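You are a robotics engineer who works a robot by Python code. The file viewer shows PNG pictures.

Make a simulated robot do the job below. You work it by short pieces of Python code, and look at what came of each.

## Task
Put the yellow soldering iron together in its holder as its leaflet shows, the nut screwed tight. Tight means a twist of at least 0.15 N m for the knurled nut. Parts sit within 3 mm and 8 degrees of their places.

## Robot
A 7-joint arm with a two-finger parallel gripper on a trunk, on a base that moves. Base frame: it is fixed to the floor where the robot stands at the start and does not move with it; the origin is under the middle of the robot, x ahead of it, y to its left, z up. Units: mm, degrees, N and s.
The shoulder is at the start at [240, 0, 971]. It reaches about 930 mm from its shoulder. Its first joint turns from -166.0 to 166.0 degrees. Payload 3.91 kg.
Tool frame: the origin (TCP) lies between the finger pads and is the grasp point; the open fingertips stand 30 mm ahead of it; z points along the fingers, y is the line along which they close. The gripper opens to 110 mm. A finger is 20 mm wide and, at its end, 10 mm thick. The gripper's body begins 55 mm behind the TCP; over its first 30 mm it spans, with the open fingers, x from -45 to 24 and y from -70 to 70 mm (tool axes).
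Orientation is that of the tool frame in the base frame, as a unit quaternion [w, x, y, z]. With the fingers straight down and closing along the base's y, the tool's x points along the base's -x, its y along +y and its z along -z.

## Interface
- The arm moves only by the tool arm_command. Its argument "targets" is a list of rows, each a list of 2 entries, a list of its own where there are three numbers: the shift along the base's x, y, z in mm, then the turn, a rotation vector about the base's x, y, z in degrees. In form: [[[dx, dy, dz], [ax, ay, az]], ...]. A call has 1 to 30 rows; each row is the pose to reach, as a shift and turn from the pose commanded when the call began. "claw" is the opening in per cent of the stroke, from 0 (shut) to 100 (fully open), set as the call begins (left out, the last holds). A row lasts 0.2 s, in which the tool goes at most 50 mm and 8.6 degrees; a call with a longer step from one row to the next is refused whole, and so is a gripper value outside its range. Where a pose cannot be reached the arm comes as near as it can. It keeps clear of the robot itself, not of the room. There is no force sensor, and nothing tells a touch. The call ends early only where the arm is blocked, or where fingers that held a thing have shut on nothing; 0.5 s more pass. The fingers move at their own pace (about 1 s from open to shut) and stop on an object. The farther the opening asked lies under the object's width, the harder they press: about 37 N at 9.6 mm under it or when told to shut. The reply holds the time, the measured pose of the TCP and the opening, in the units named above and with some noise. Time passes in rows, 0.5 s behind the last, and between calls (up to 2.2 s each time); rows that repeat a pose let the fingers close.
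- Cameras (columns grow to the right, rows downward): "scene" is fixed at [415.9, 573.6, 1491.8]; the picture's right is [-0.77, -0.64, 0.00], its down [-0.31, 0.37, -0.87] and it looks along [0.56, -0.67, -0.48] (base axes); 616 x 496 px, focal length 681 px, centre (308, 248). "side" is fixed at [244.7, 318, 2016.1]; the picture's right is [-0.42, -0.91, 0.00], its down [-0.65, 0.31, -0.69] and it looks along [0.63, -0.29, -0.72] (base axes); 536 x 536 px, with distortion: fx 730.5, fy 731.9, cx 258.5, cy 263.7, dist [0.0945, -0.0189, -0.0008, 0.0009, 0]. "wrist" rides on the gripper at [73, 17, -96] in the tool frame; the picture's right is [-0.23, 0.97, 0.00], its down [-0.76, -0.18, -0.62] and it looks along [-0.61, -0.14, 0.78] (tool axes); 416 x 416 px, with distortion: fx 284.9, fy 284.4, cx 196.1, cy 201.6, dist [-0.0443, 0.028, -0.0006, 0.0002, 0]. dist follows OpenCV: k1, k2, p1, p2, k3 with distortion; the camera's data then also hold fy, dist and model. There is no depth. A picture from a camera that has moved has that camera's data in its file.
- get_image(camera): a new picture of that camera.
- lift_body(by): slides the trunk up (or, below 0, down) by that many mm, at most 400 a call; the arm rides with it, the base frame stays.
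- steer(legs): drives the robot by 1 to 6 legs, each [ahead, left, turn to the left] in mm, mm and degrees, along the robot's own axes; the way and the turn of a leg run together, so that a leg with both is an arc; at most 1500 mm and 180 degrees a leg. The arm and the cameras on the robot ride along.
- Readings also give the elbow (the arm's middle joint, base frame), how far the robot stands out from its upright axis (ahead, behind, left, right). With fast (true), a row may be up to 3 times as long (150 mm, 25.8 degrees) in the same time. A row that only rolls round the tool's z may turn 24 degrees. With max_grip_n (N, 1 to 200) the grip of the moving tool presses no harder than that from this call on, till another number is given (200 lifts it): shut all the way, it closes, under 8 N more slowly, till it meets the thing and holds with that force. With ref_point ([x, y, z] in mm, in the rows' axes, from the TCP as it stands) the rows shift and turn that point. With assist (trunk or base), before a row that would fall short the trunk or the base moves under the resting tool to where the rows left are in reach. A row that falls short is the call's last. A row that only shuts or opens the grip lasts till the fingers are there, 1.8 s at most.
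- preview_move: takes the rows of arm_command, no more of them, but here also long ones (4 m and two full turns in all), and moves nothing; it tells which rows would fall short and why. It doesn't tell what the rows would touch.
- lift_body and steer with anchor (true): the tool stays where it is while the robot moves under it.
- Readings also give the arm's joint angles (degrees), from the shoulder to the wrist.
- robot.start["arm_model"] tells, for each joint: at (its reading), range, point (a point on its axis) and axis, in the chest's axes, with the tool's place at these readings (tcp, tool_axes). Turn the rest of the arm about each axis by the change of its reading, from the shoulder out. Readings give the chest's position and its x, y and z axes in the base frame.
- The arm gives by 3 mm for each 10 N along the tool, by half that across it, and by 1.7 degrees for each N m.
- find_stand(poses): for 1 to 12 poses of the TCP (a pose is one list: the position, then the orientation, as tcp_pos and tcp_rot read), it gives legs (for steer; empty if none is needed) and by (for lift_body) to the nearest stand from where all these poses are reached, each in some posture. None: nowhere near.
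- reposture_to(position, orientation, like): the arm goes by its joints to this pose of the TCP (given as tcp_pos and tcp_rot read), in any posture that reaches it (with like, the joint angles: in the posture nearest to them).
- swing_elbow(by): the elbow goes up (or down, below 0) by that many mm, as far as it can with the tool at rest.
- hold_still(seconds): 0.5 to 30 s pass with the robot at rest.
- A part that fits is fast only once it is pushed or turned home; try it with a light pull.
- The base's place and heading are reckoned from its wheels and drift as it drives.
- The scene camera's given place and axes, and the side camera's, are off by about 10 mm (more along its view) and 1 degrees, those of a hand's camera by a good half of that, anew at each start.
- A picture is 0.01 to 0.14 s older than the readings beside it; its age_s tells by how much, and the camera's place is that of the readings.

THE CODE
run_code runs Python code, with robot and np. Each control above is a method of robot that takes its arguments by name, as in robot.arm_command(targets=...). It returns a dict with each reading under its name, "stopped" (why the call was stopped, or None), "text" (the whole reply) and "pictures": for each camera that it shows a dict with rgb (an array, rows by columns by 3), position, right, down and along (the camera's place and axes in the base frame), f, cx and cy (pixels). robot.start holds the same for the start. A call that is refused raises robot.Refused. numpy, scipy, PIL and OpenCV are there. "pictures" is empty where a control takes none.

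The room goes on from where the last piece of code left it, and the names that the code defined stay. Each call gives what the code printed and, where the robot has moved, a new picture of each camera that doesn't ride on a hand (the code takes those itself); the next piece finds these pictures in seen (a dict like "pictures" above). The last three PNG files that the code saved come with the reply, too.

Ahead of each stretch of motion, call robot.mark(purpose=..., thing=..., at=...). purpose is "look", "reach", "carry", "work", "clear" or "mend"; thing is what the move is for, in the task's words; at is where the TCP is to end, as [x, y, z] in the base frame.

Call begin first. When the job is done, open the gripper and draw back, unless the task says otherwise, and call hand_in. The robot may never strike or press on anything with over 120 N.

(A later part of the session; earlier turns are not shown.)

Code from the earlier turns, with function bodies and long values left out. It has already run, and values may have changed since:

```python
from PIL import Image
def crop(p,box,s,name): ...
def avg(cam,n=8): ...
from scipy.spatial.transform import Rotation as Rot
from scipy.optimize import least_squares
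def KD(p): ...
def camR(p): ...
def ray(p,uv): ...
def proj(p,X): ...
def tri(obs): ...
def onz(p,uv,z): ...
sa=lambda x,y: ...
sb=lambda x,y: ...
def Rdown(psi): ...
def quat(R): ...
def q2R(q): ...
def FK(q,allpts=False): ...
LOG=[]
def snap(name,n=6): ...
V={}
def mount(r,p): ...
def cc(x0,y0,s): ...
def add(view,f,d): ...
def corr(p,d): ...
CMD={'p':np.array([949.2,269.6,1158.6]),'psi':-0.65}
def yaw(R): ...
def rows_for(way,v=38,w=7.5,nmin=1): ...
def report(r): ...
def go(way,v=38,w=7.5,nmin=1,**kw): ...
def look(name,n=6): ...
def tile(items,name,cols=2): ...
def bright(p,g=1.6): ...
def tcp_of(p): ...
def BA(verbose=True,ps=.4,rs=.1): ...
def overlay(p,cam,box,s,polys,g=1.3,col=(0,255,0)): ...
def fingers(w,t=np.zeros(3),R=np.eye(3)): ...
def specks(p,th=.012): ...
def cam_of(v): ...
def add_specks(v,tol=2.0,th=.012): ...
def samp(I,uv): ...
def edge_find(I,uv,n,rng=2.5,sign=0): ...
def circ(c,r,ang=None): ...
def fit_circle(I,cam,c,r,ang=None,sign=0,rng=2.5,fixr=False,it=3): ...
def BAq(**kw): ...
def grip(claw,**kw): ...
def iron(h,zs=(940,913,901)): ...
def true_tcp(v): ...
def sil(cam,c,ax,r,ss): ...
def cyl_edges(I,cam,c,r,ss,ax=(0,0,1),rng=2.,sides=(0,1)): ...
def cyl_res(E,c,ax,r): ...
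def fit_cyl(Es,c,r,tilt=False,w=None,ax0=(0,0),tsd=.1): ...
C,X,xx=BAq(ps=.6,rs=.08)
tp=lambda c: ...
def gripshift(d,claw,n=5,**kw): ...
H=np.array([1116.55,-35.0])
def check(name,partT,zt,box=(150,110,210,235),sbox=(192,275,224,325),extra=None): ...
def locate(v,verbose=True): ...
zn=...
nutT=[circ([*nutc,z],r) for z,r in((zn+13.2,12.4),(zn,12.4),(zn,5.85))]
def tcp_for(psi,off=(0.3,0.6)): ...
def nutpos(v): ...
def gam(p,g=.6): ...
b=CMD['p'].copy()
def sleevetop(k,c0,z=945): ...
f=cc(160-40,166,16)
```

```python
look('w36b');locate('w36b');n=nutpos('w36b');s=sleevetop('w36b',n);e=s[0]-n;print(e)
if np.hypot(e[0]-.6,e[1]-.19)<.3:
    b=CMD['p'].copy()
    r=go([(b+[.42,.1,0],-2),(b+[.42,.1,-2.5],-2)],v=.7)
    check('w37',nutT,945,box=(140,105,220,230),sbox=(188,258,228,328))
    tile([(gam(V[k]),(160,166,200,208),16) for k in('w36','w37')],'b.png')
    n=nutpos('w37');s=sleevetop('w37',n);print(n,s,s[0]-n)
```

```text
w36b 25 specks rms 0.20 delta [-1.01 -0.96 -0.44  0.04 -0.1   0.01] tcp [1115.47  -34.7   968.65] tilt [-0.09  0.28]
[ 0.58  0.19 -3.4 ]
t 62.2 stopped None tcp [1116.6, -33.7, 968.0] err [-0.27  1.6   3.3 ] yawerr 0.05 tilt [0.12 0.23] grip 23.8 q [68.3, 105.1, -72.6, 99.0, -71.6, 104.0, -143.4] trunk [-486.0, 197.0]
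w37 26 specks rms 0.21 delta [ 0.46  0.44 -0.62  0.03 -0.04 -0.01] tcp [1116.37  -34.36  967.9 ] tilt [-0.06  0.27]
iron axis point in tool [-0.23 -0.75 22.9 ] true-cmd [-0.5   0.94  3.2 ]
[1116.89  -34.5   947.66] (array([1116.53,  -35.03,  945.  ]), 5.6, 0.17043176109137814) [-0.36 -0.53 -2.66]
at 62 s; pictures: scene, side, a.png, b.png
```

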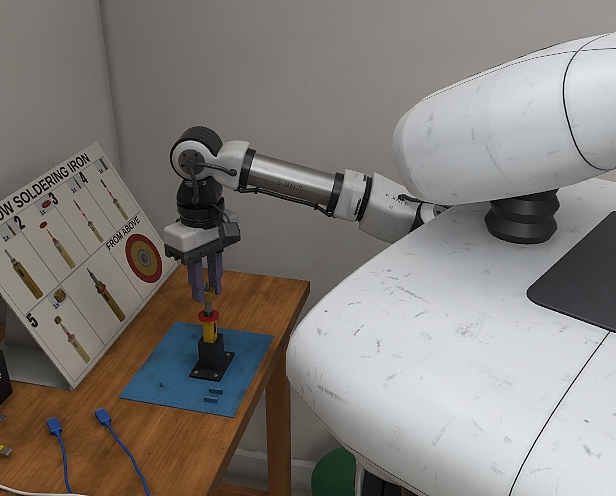

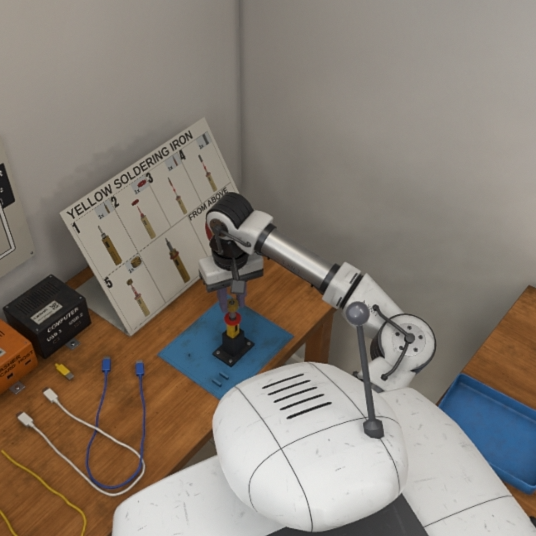

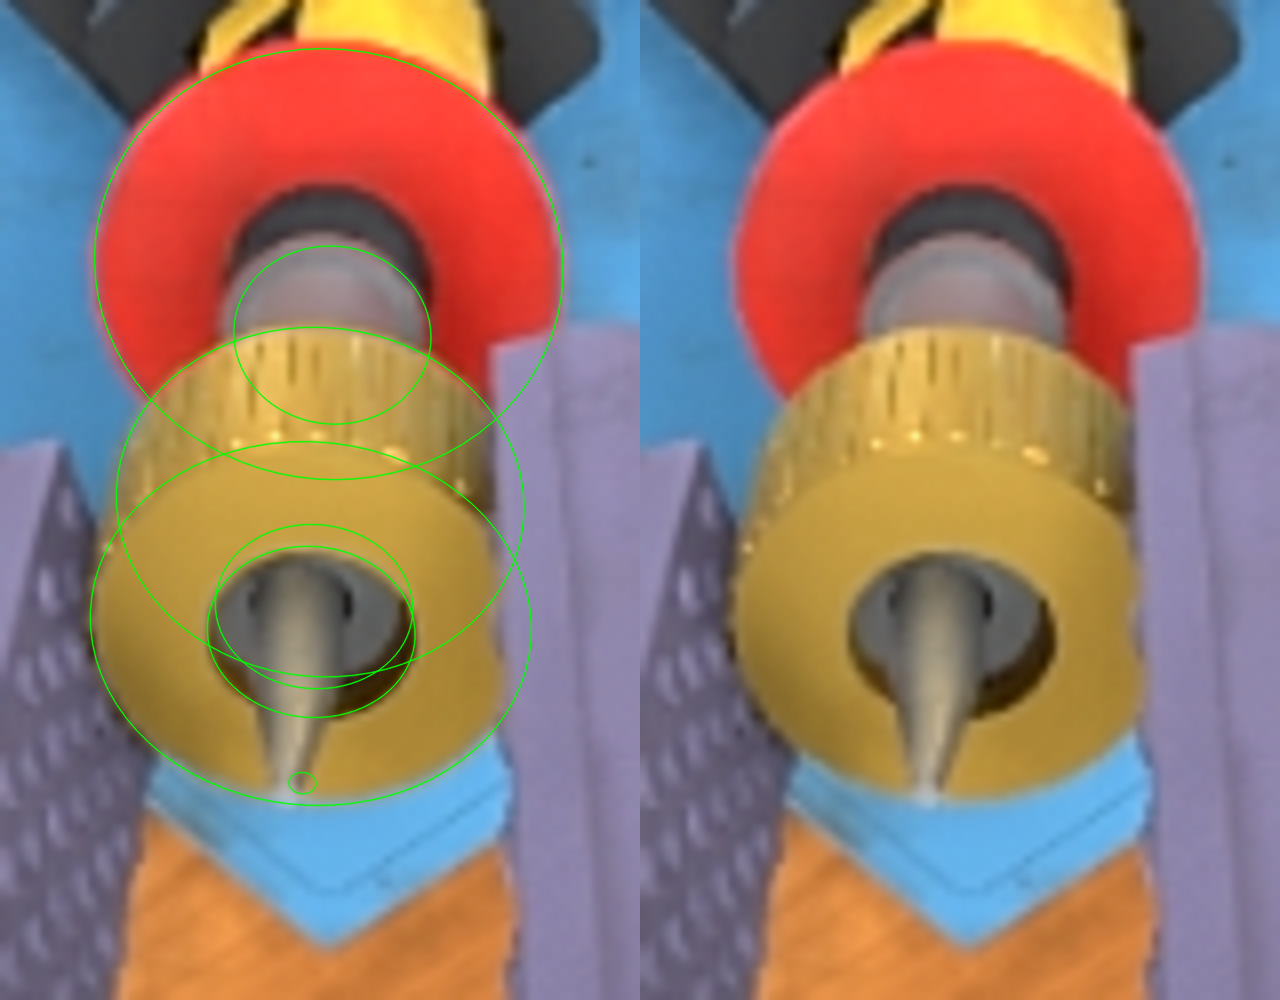

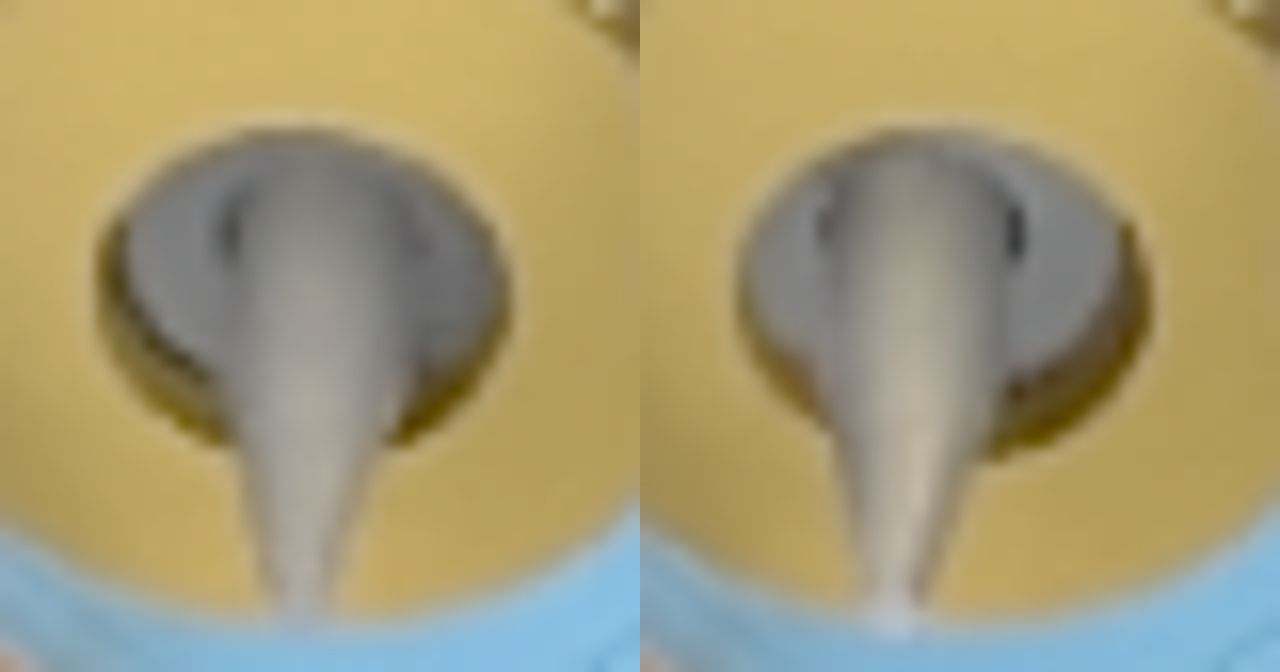

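```python
b=CMD['p'].copy();u=np.array([np.cos(np.radians(-127)),np.sin(np.radians(-127)),0])
r=go([(b+3.2*u,-2)],v=.6)
check('w38',nutT,945,box=(140,105,220,230),sbox=(188,258,228,328))
tile([(gam(V[k]),(160,166,200,208),16) for k in('w37','w38')],'b.png')
n=nutpos('w38');s=sleevetop('w38',n);print(n,s,s[0]-n)
```

```text
t 63.7 stopped None tcp [1115.9, -35.8, 967.8] err [0.96 2.06 3.1 ] yawerr 0.17 tilt [0.12 0.34] grip 23.8 q [68.7, 105.0, -72.4, 99.2, -71.6, 104.0, -143.6] trunk [-486.0, 197.0]
w38 24 specks rms 0.15 delta [ 0.44 -1.22 -0.42  0.02  0.03 -0.01] tcp [1114.97  -36.22  968.08] tilt [0.01 0.31]
iron axis point in tool [-1.54  1.14 23.08] true-cmd [0.02 1.64 3.38]
[1115.52  -36.34  947.83] (array([1115.46,  -36.84,  945.  ]), 5.6, 0.15390072653657688) [-0.06 -0.5  -2.83]
at 64 s; pictures: scene, side, a.png, b.png
```

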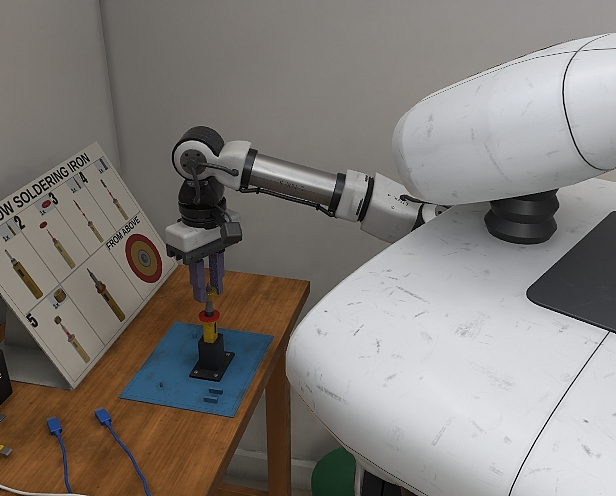

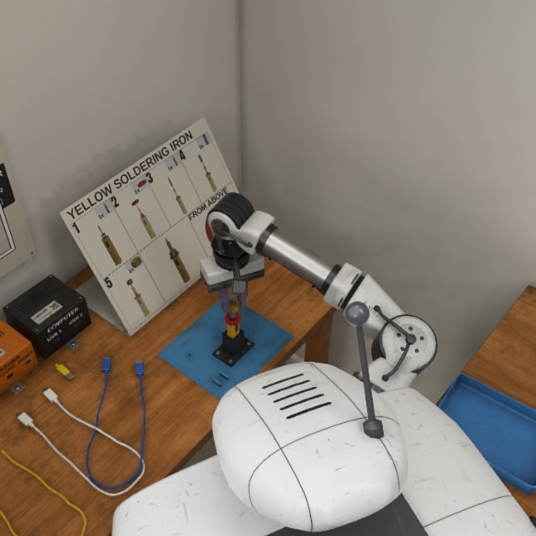

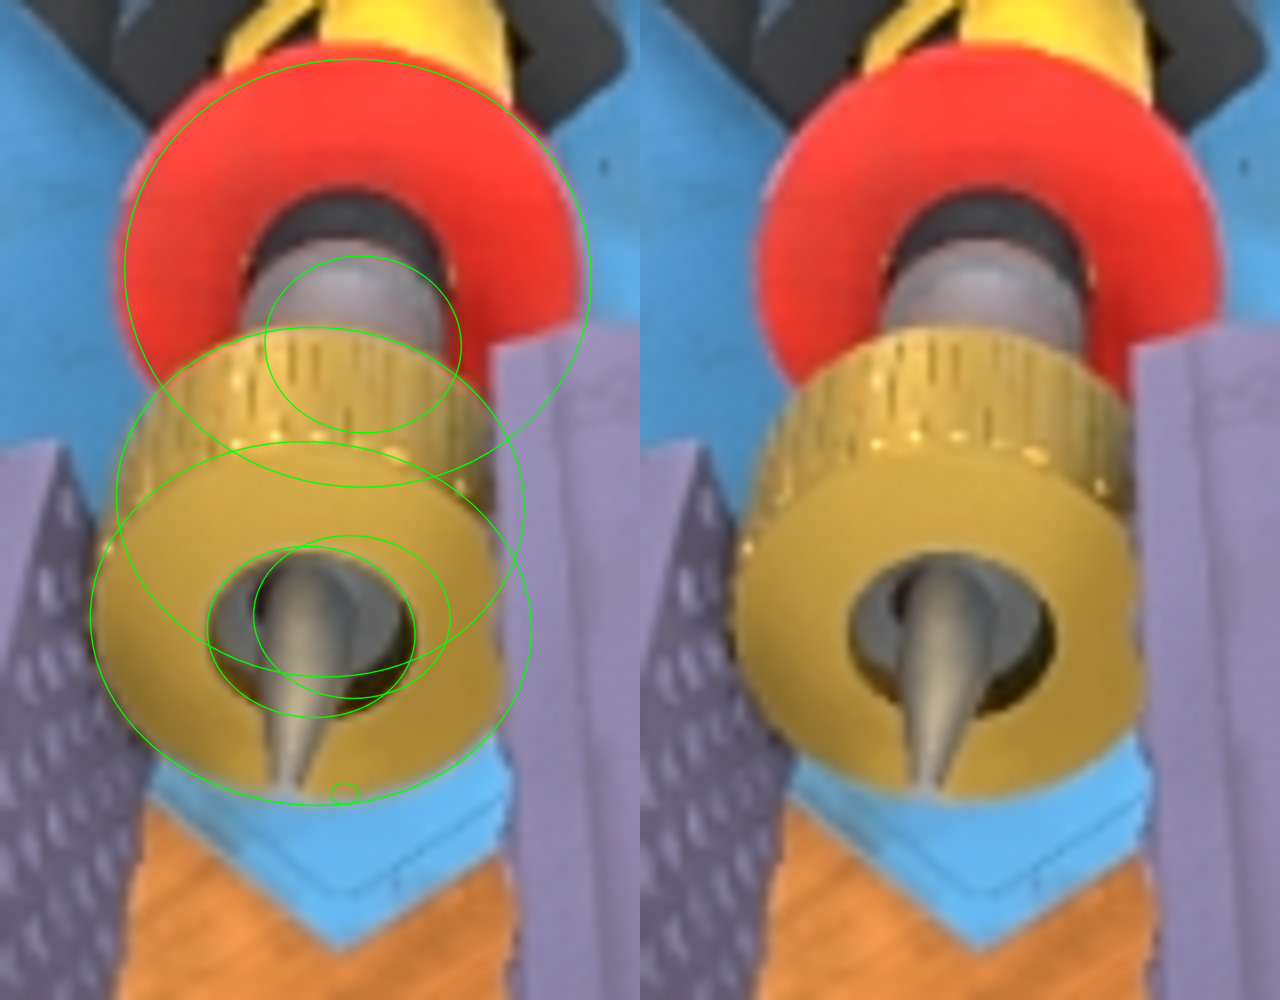

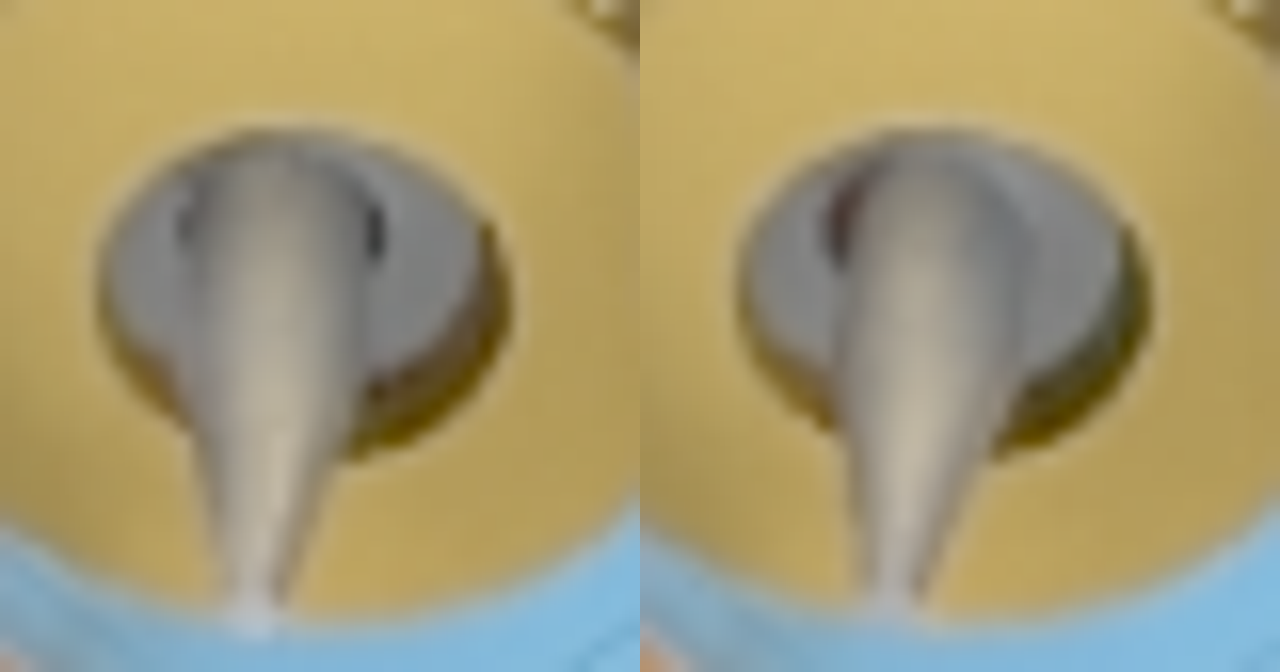

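```python
b=CMD['p'].copy();u=np.array([np.cos(np.radians(-110)),np.sin(np.radians(-110)),0])
r=go([(b+.3*u+[0,0,.9],-2),(b+1.2*u+[0,0,.8],-2)],v=.5)
check('w39',nutT,945,box=(140,105,220,230),sbox=(188,258,228,328))
tile([(gam(V[k]),(160,166,200,208),16) for k in('w38','w39')],'b.png')
n=nutpos('w39');s=sleevetop('w39',n);print(n,s,s[0]-n)
```

```text
t 65.0 stopped None tcp [1114.0, -36.3, 968.1] err [-0.53  2.68  2.6 ] yawerr 0.28 tilt [0.24 0.45] grip 23.8 q [69.0, 104.9, -72.3, 99.5, -71.6, 103.9, -143.6] trunk [-486.0, 197.0]
w39 22 specks rms 0.16 delta [ 0.13  0.01 -0.48 -0.02 -0.01  0.12] tcp [1113.56  -37.17  967.3 ] tilt [0.13 0.43]
iron axis point in tool [-2.87  2.09 22.33] true-cmd [-0.98  1.82  1.8 ]
[1114.15  -37.25  947.06] (array([1114.84,  -37.24,  945.  ]), 5.6, 0.14299954352245825) [ 0.69  0.02 -2.06]
at 65 s; pictures: scene, side, a.png, b.png
```

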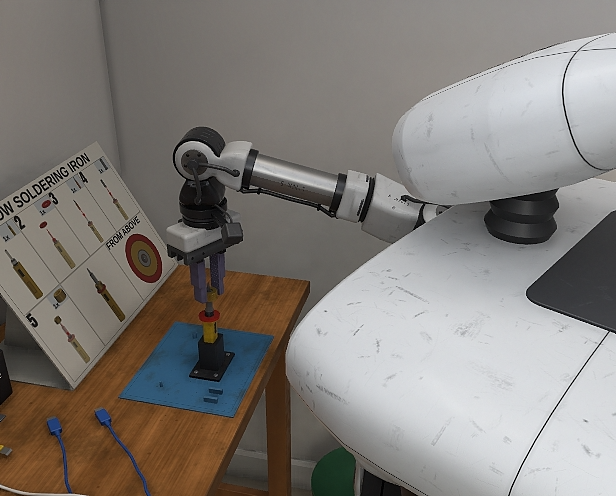

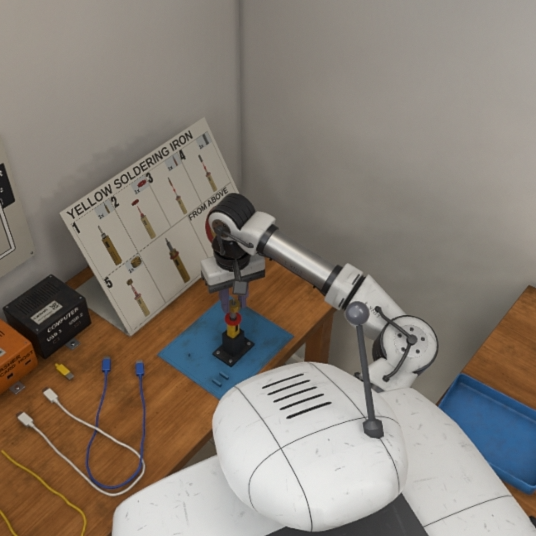

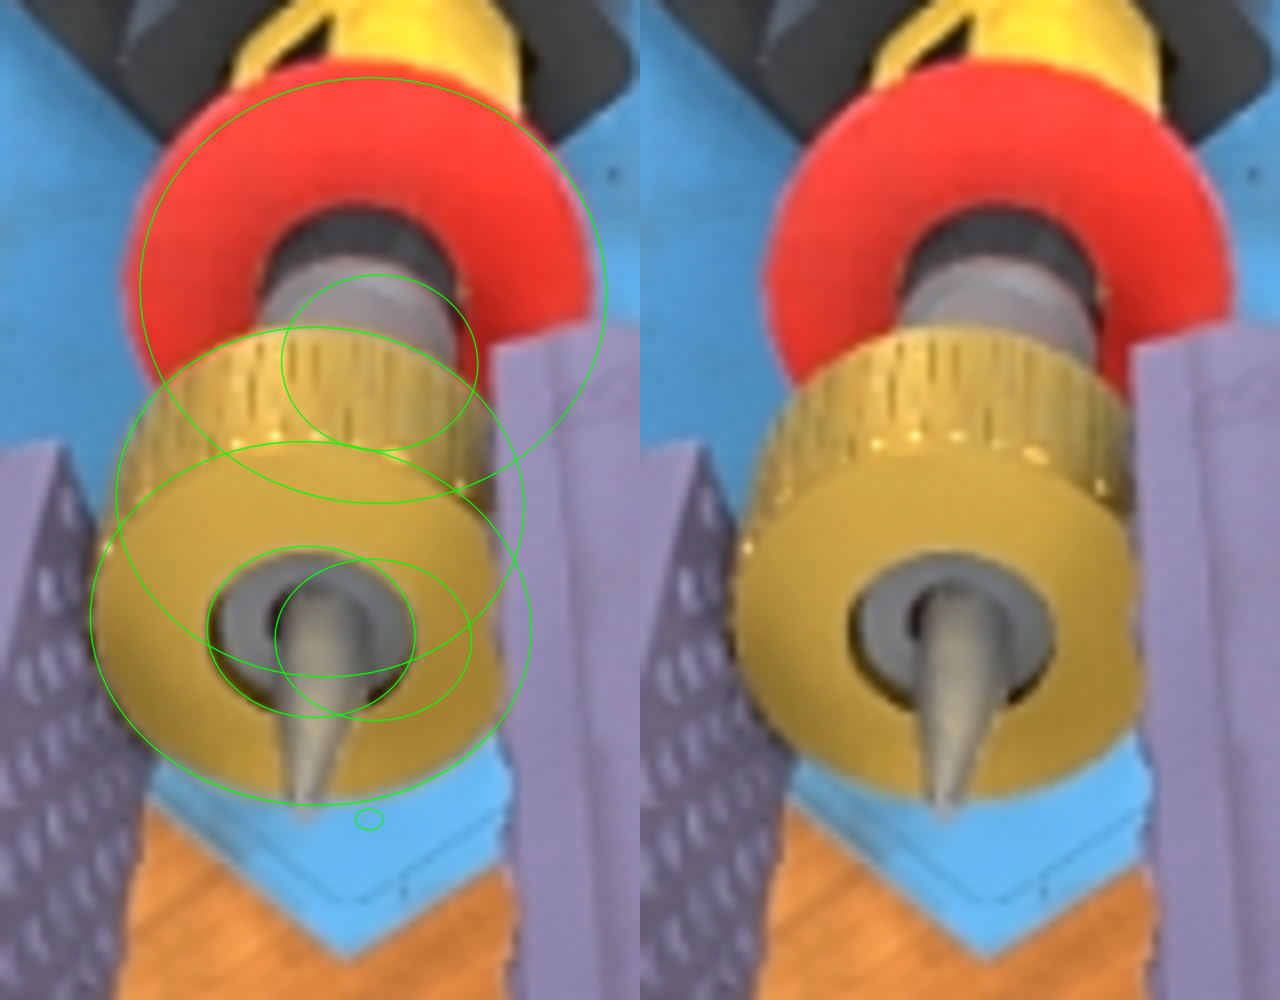

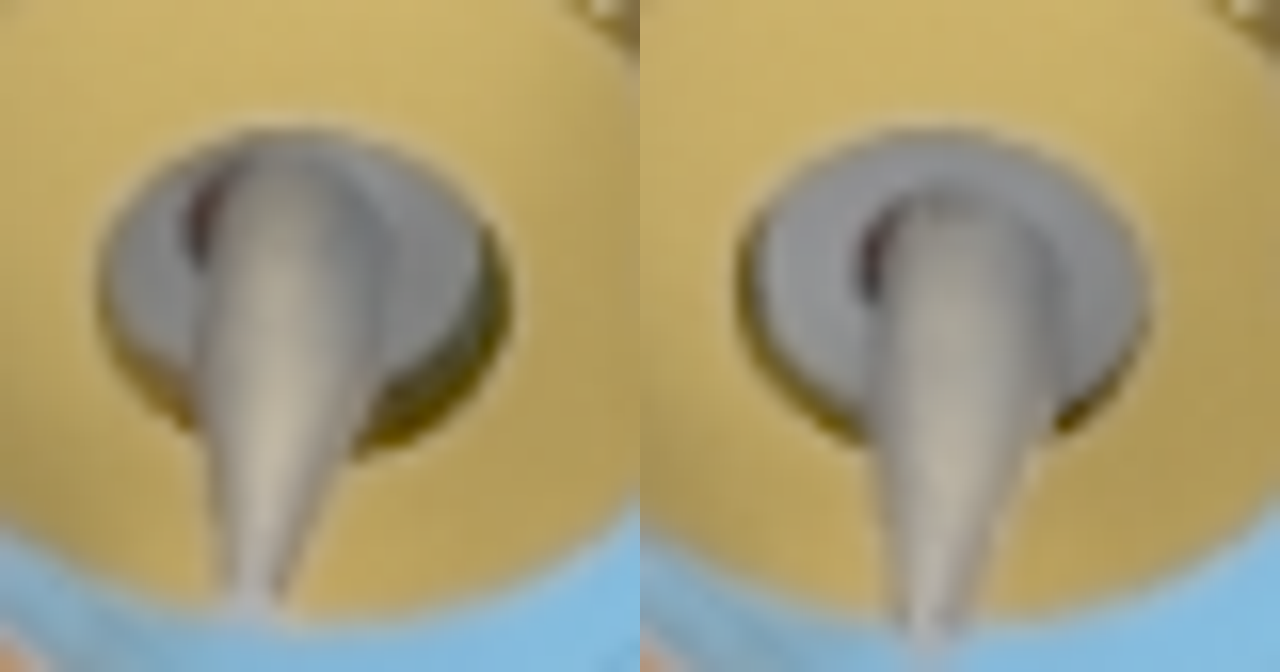

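```python
robot.mark(purpose='carry',thing='knurled nut',at=[1116,-35,944])
HS=H.copy()
ir=[circ([*HS,961.2],.7),circ([*HS,945],5.65),circ([*HS,911.3],6.8),circ([1117.2,-35.1,901],17)]
r=go([([1116,-37.1,963],-2),([1117,-35.8,959],0),([1117,-35.8,947],10)],v=3)
check('w40',nutT,912,box=(140,115,220,240),sbox=(188,268,228,338))
print('nut top',nutpos('w40'))
```

```text
t 66.9 stopped None tcp [1118.1, -33.9, 947.9] err [1.1 1.9 0.9] yawerr -0.13 tilt [-0.01  0.11] grip 23.8 q [68.3, 102.5, -73.2, 100.6, -74.0, 103.8, -154.4] trunk [-486.0, 197.0]
w40 29 specks rms 0.23 delta [ 1.45 -0.9  -0.75 -0.04  0.05  0.03] tcp [1116.69  -34.76  947.88] tilt [-0.1   0.17]
iron axis point in tool [ 0.14 -0.33 35.88] true-cmd [-0.31  1.04  0.88]
nut top [1117.23  -34.82  927.64]
at 67 s; pictures: scene, side, a.png, b.png
```

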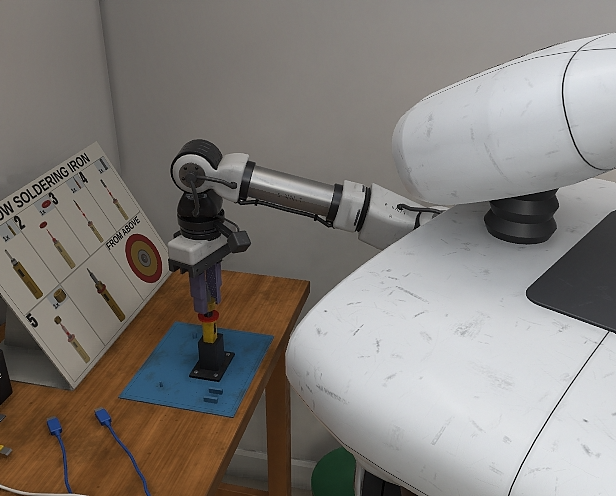

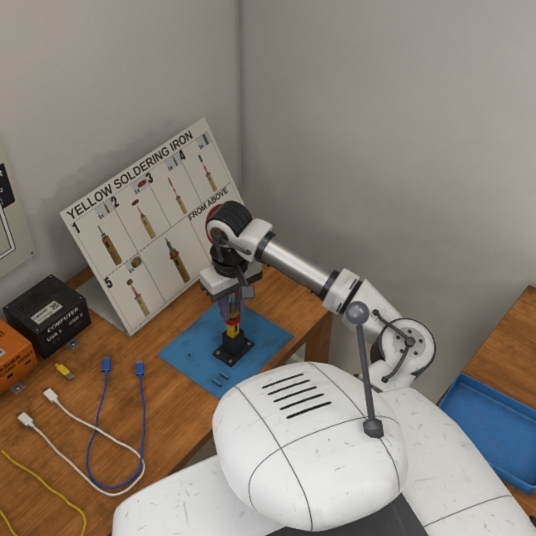

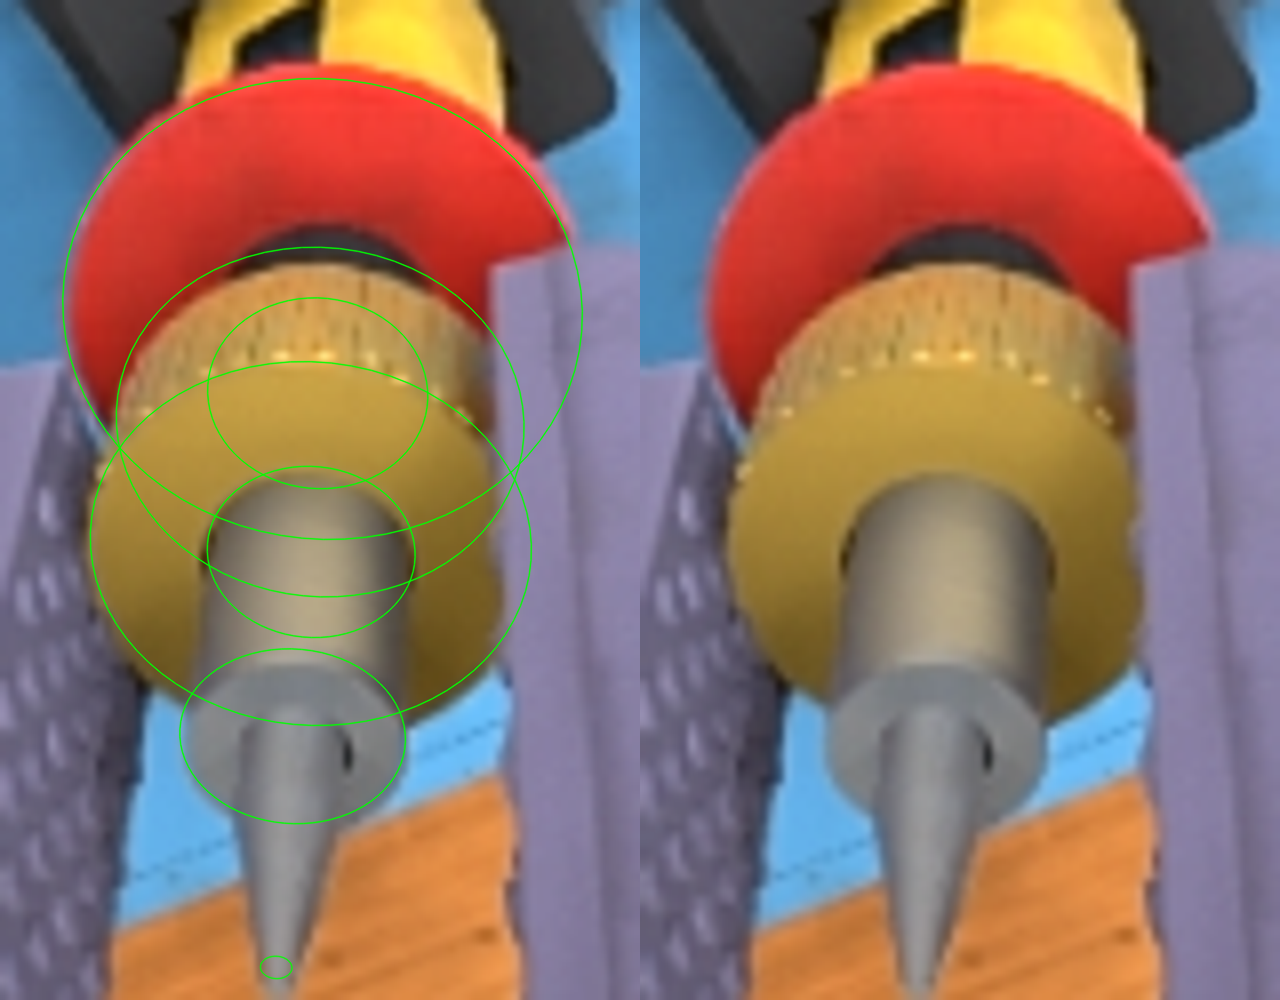

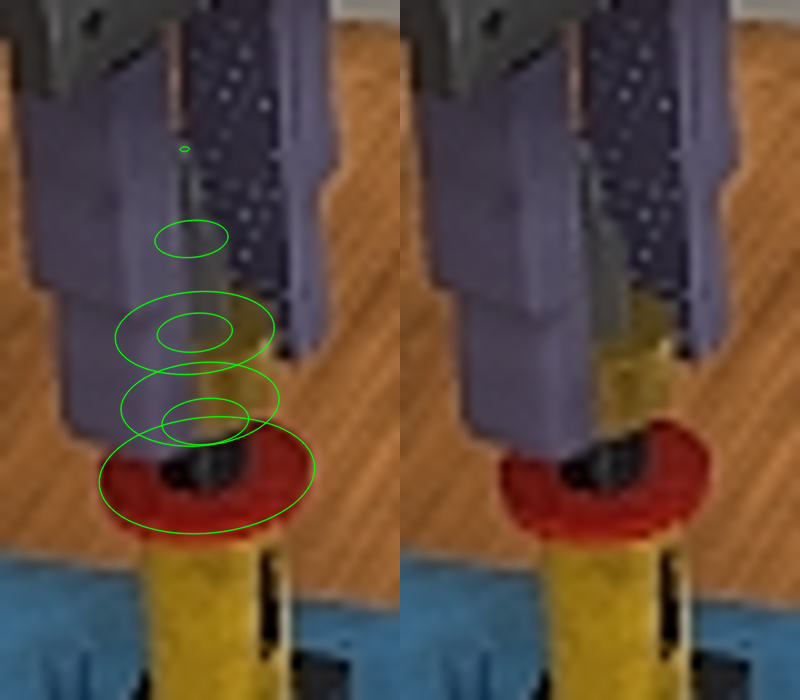

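```python
look('w40',16);locate('w40')
def nutmodel(x,z,rad,ang):
    R=Rot.from_rotvec(np.radians([x[3],x[4],0])).as_matrix()
    return circ([0,0,z],rad,np.radians(ang))@R.T+x[:3]
def fitnut(k,x0,arcs):
    I=V[k]['float'];x=np.array(x0,float)
    for it in range(4):
        E=[]
        for z,rad,ang in arcs:
            uv=proj(C['T'],nutmodel(x,z,rad,ang));tg=proj(C['T'],nutmodel(x,z,rad,ang+.5))-uv;n=np.c_[tg[:,1],-tg[:,0]];n/=np.linalg.norm(n,axis=1)[:,None]
            e,g=edge_find(I,uv,n,1.6 if it<2 else 1.);E.append((e,n,g>1))
        def f(y): return np.concatenate([np.sum((proj(C['T'],nutmodel(y,*a))-e)*n,1)[ok] for a,(e,n,ok) in zip(arcs,E)]+[[(y[1]+.22)*20,y[3]*1]])
        s=least_squares(f,x,loss='soft_l1',f_scale=.3);x=s.x
    print(k,x,np.std(s.fun));return x
arcs=[(0,5.9,np.r_[-80:110:4.]),(0,12.3,np.r_[140:168:2.,228:275:2.]),(13.2,12.4,np.r_[-45:65:3.])]
xa=fitnut('w31',[-.55,-.22,zn,0,0],arcs);xb=fitnut('w39',[-.7,-.22,zn,0,1.5],arcs);xc=fitnut('w40',[-.3,-.22,zn-1.2,0,-4],arcs)
full=lambda x:[nutmodel(x,z,r,np.r_[0:361:5.]) for z,r,a in arcs]
box=(140,130,220,255)
Image.fromarray(np.hstack([overlay(V['w39'],C['T'],box,8,full(xb),1.6),overlay(V['w40'],C['T'],box,8,full(xc),1.6)])).save('a.png')
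Image.fromarray(np.hstack([overlay(V['w39'],C['T'],box,8,[],1.6),overlay(V['w40'],C['T'],box,8,[],1.6)])).save('b.png')
```

```text
w40 29 specks rms 0.23 delta [ 1.47 -0.9  -0.75 -0.04  0.05  0.03] tcp [1116.69  -34.75  947.88] tilt [-0.1   0.17]
w31 [-0.78 -0.25 20.64  0.2   0.94] 0.21361139185827224
w39 [-0.72 -0.23 20.12 -0.38  2.44] 0.1688864490412201
w40 [-0.24 -0.23 18.69 -0.09 -4.54] 0.20412028842655353
at 67 s; pictures: a.png, b.png
```

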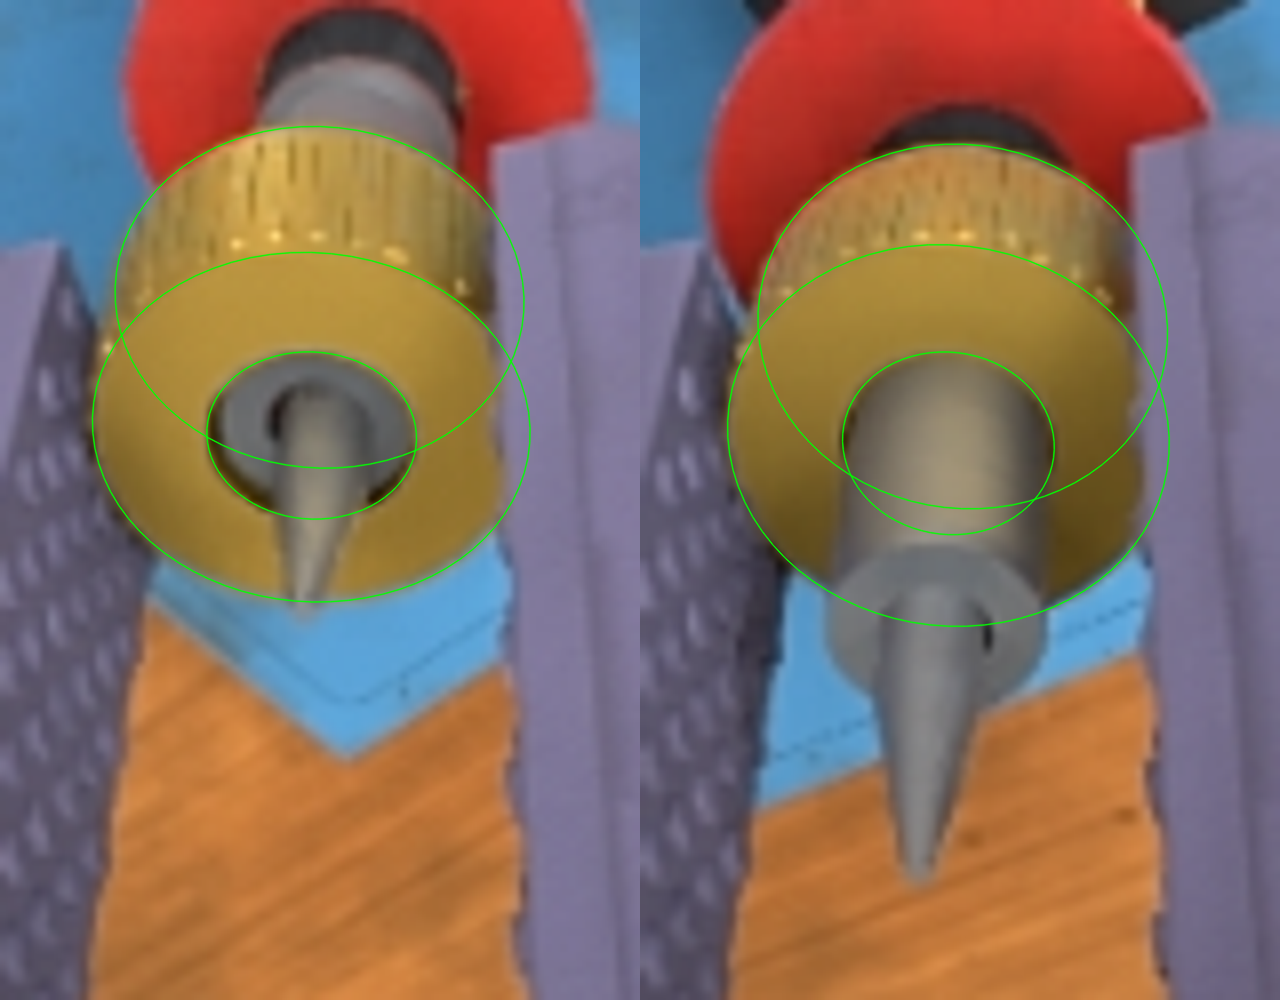

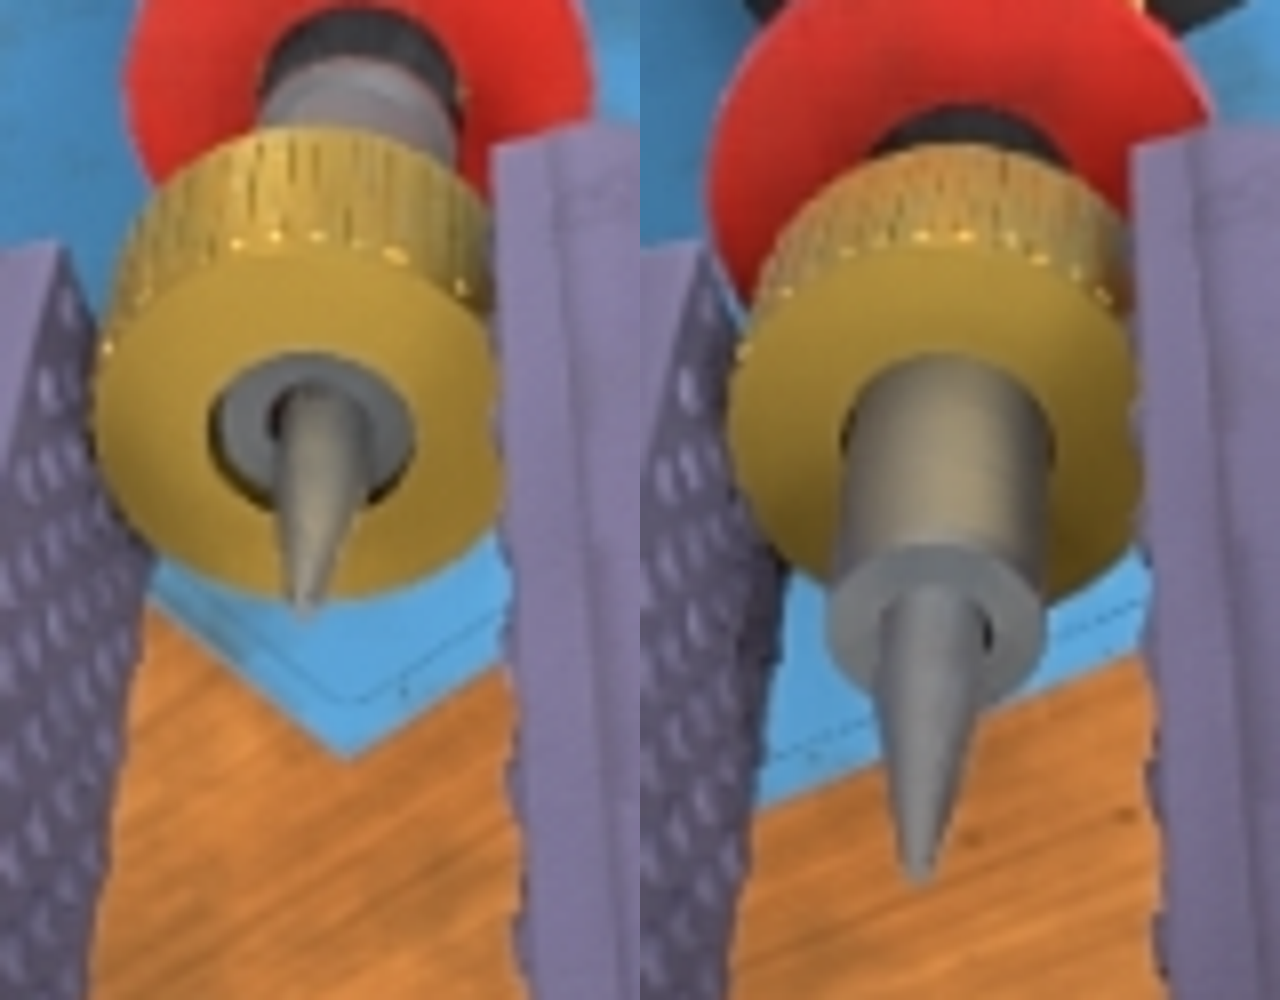

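```python
robot.mark(purpose='mend',thing='knurled nut',at=[1116.5,-35,945])
r=gripshift(np.array([-.1,-.1,-2.0]),29,n=3)
check('w41',[],912,box=(140,115,220,240),sbox=(188,268,228,338))
xd=fitnut('w41',[0,-.22,22,0,0],arcs)
```

```text
t 68.0 stopped None tcp [1116.7, -35.2, 945.8] err [-0.2  0.7  0.8] yawerr -0.13 tilt [-0.02  0.23] grip 32.0 q [68.3, 102.4, -73.3, 100.7, -74.2, 103.6, -154.4] trunk [-486.0, 197.0]
w41 27 specks rms 0.16 delta [ 0.25 -0.05 -0.66  0.04  0.    0.01] tcp [1116.59  -34.88  945.87] tilt [-0.07  0.18]
iron axis point in tool [ 0.04 -0.22 33.87] true-cmd [-0.31  1.02  0.87]
w41 [-0.29 -0.22 23.32  0.21  2.98] 0.4266136199048742
at 68 s; pictures: scene, side, a.png, b.png
```

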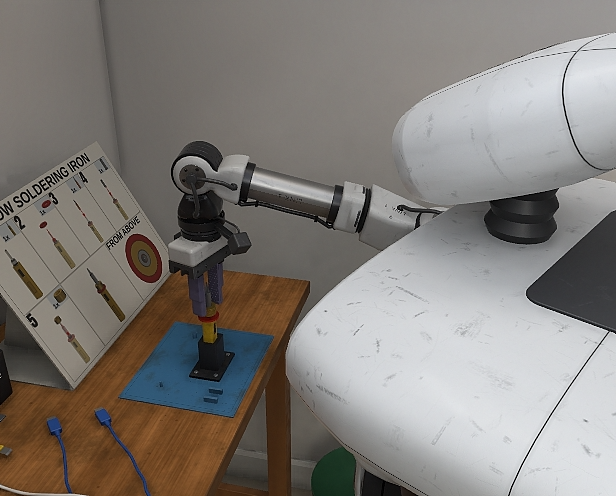

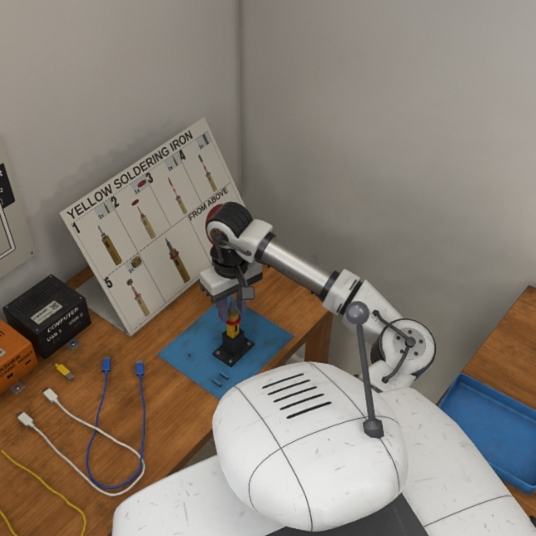

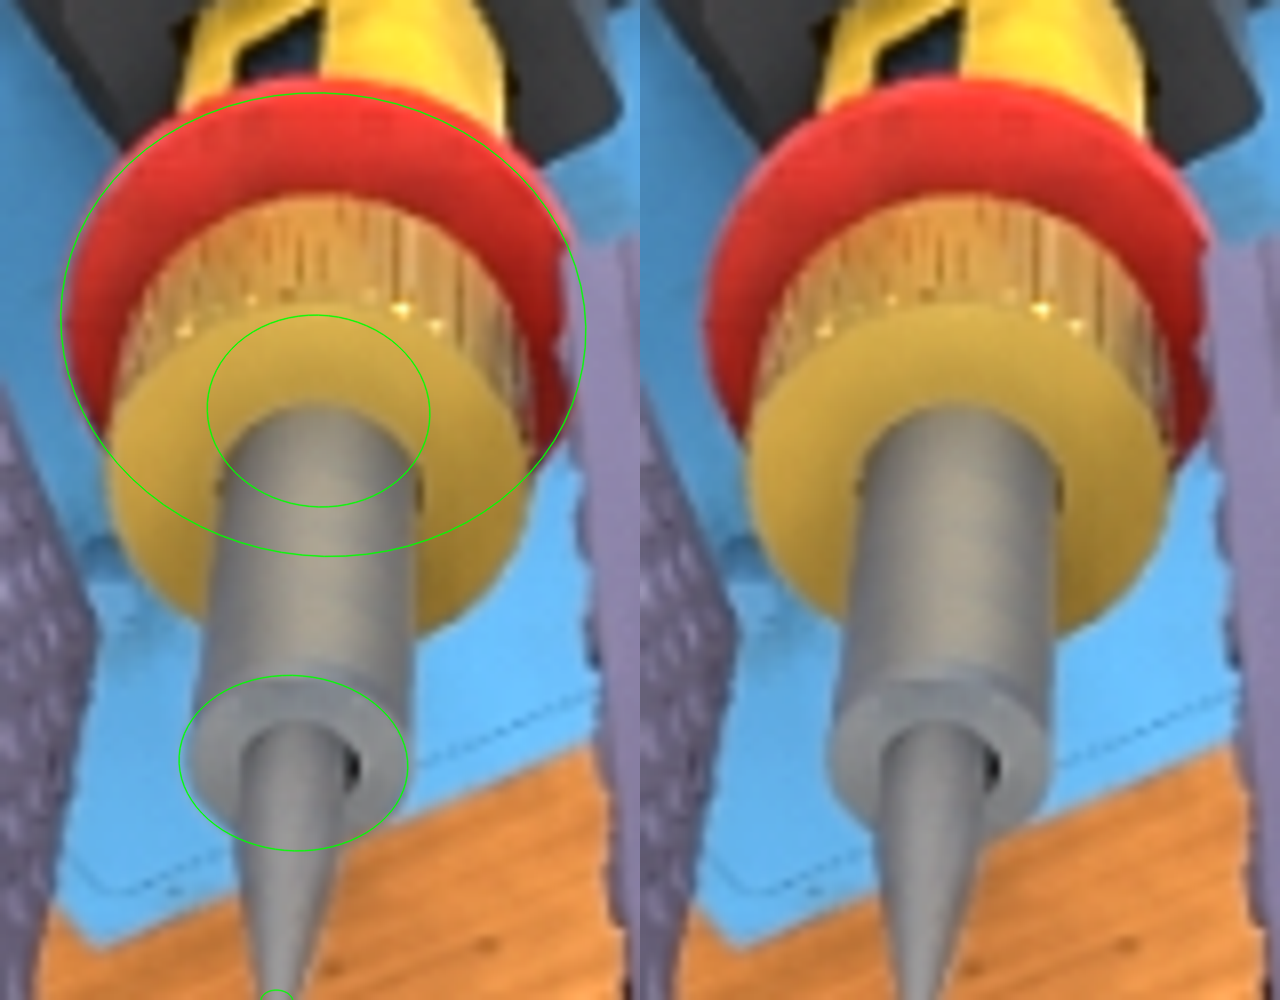

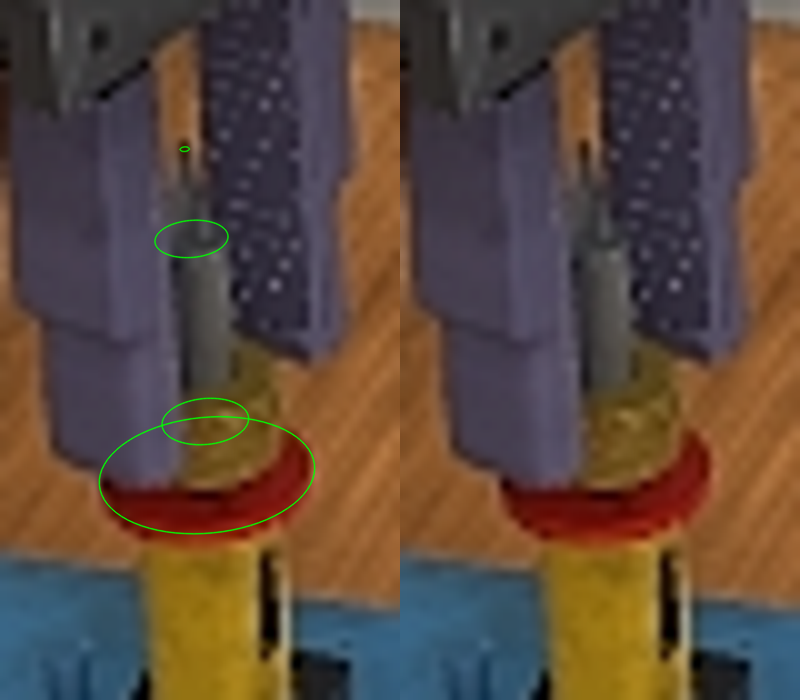

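```python
def fitnut(k,x0,arcs,free=True):
    I=V[k]['float'];x=np.array(x0,float)
    for it in range(5):
        E=[]
        for z,rad,ang in arcs:
            uv=proj(C['T'],nutmodel(x,z,rad,ang));tg=proj(C['T'],nutmodel(x,z,rad,ang+.5))-uv;n=np.c_[tg[:,1],-tg[:,0]];n/=np.linalg.norm(n,axis=1)[:,None]
            e,g=edge_find(I,uv,n,2.2 if it<2 else 1.);E.append((e,n,g>1))
        def f(y): return np.concatenate([np.sum((proj(C['T'],nutmodel(y,*a))-e)*n,1)[ok] for a,(e,n,ok) in zip(arcs,E)]+[[y[3]*.5]])
        s=least_squares(f,x,loss='soft_l1',f_scale=.3);x=s.x
    t,R=true_tcp(k);print(k,'nut in tool',x,'rms %.2f'%np.std(s.fun),'world',t+R@x[:3]);return x
xd=fitnut('w41',[0,-.22,26.5,0,0],arcs+[(0,12.3,np.r_[100:140:2.])])
Image.fromarray(overlay(V['w41'],C['T'],(140,115,220,240),8,full(xd),1.6)).save('a.png')
t,R=true_tcp('w41');print(R.T@(np.array([*H,919])-t))
```

```text
w41 nut in tool [-0.2   0.1  26.1   0.29  0.08] rms 0.20 world [1116.74  -34.66  919.77]
[ 0.04 -0.2  26.87]
at 68 s; pictures: a.png
```

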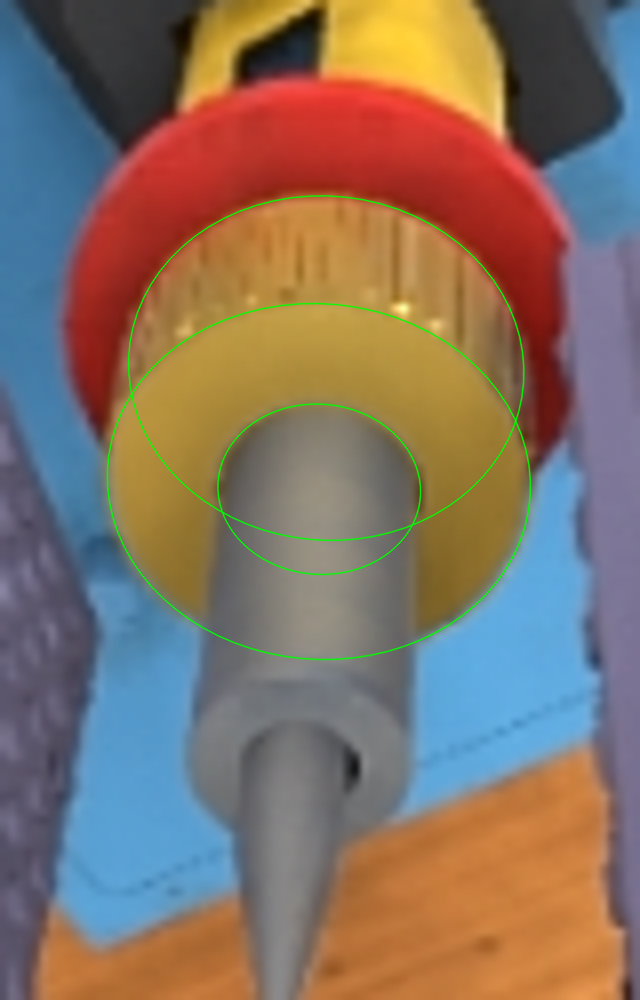

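```python
robot.mark(purpose='reach',thing='knurled nut',at=[1116.6,-35,939.5])
r=go([([1116.9,-35.85,938.6],10)],v=4)
r=grip(0,max_grip_n=18)
look('w42');locate('w42');xe=fitnut('w42',[-.2,-.2,19.8,0,0],arcs)
def turn(deg,d,step=15,pre=0.,**kw):
    n=int(np.ceil(abs(deg)/step))+1;w=np.ones(n);w[0]=w[-1]=.5;s=np.cumsum(w)/w.sum();d=np.array(d,float)
    rows=[[[float(d[0]*a),float(d[1]*a),float(d[2]*a+pre*min(1,(i+1)/2))],[0.,0.,float(deg*a)]] for i,a in enumerate(s)]
    r=robot.arm_command(targets=rows,**kw)
    CMD['p']=CMD['p']+d+[0,0,pre];CMD['psi']+=deg;r['cmd']=(CMD['p'].copy(),CMD['psi']);LOG.append(r);report(r)
    if r['stopped']: print(r['text'])
    return r
robot.mark(purpose='work',thing='knurled nut',at=[1116.6,-35,938])
try:
    r=turn(-312,[-.3,0,-1.3],step=15,pre=-1.)
    check('w43',[],912,box=(140,115,220,240),sbox=(188,268,228,338))
    xf=fitnut('w43',xe,arcs)
except robot.Refused as e: print('refused',e)
```

```text
t 68.7 stopped None tcp [1117.8, -33.6, 940.9] err [0.9  2.25 2.3 ] yawerr -0.13 tilt [-0.02  0.23] grip 32.0 q [68.4, 101.9, -73.7, 101.2, -74.6, 103.2, -154.3] trunk [-486.0, 197.0]
t 69.7 stopped None tcp [1117.8, -33.6, 940.9] err [0.9  2.25 2.3 ] yawerr -0.13 tilt [-0.02  0.23] grip 23.9 q [68.5, 101.9, -73.7, 101.2, -74.6, 103.2, -154.3] trunk [-486.0, 197.0]
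w42 29 specks rms 0.18 delta [-0.44 -0.27 -1.78  0.01 -0.12  0.  ] tcp [1116.57  -34.74  939.84] tilt [-0.14  0.18]
w42 nut in tool [-0.27 -0.23 19.97  0.12  0.12] rms 0.17 world [1116.83  -34.85  919.87]
t 74.5 stopped None tcp [1116.5, -35.6, 936.6] err [-0.1   0.25  0.3 ] yawerr -0.20 tilt [0.03 0.41] grip 23.9 q [70.9, 111.7, -81.6, 101.3, -66.7, 93.2, 154.4] trunk [-486.0, 197.0]
w43 34 specks rms 0.21 delta [ 1.15 -1.49 -0.59  0.01  0.02 -0.  ] tcp [1116.12  -35.48  938.5 ] tilt [0.01 0.38]
iron axis point in tool [-0.48 -0.2  26.5 ] true-cmd [-0.48  0.37  2.2 ]
w43 nut in tool [-0.4  -0.28 20.08 -0.02  0.35] rms 0.19 world [1116.58  -35.16  918.43]
at 75 s; pictures: scene, side, a.png, b.png
```

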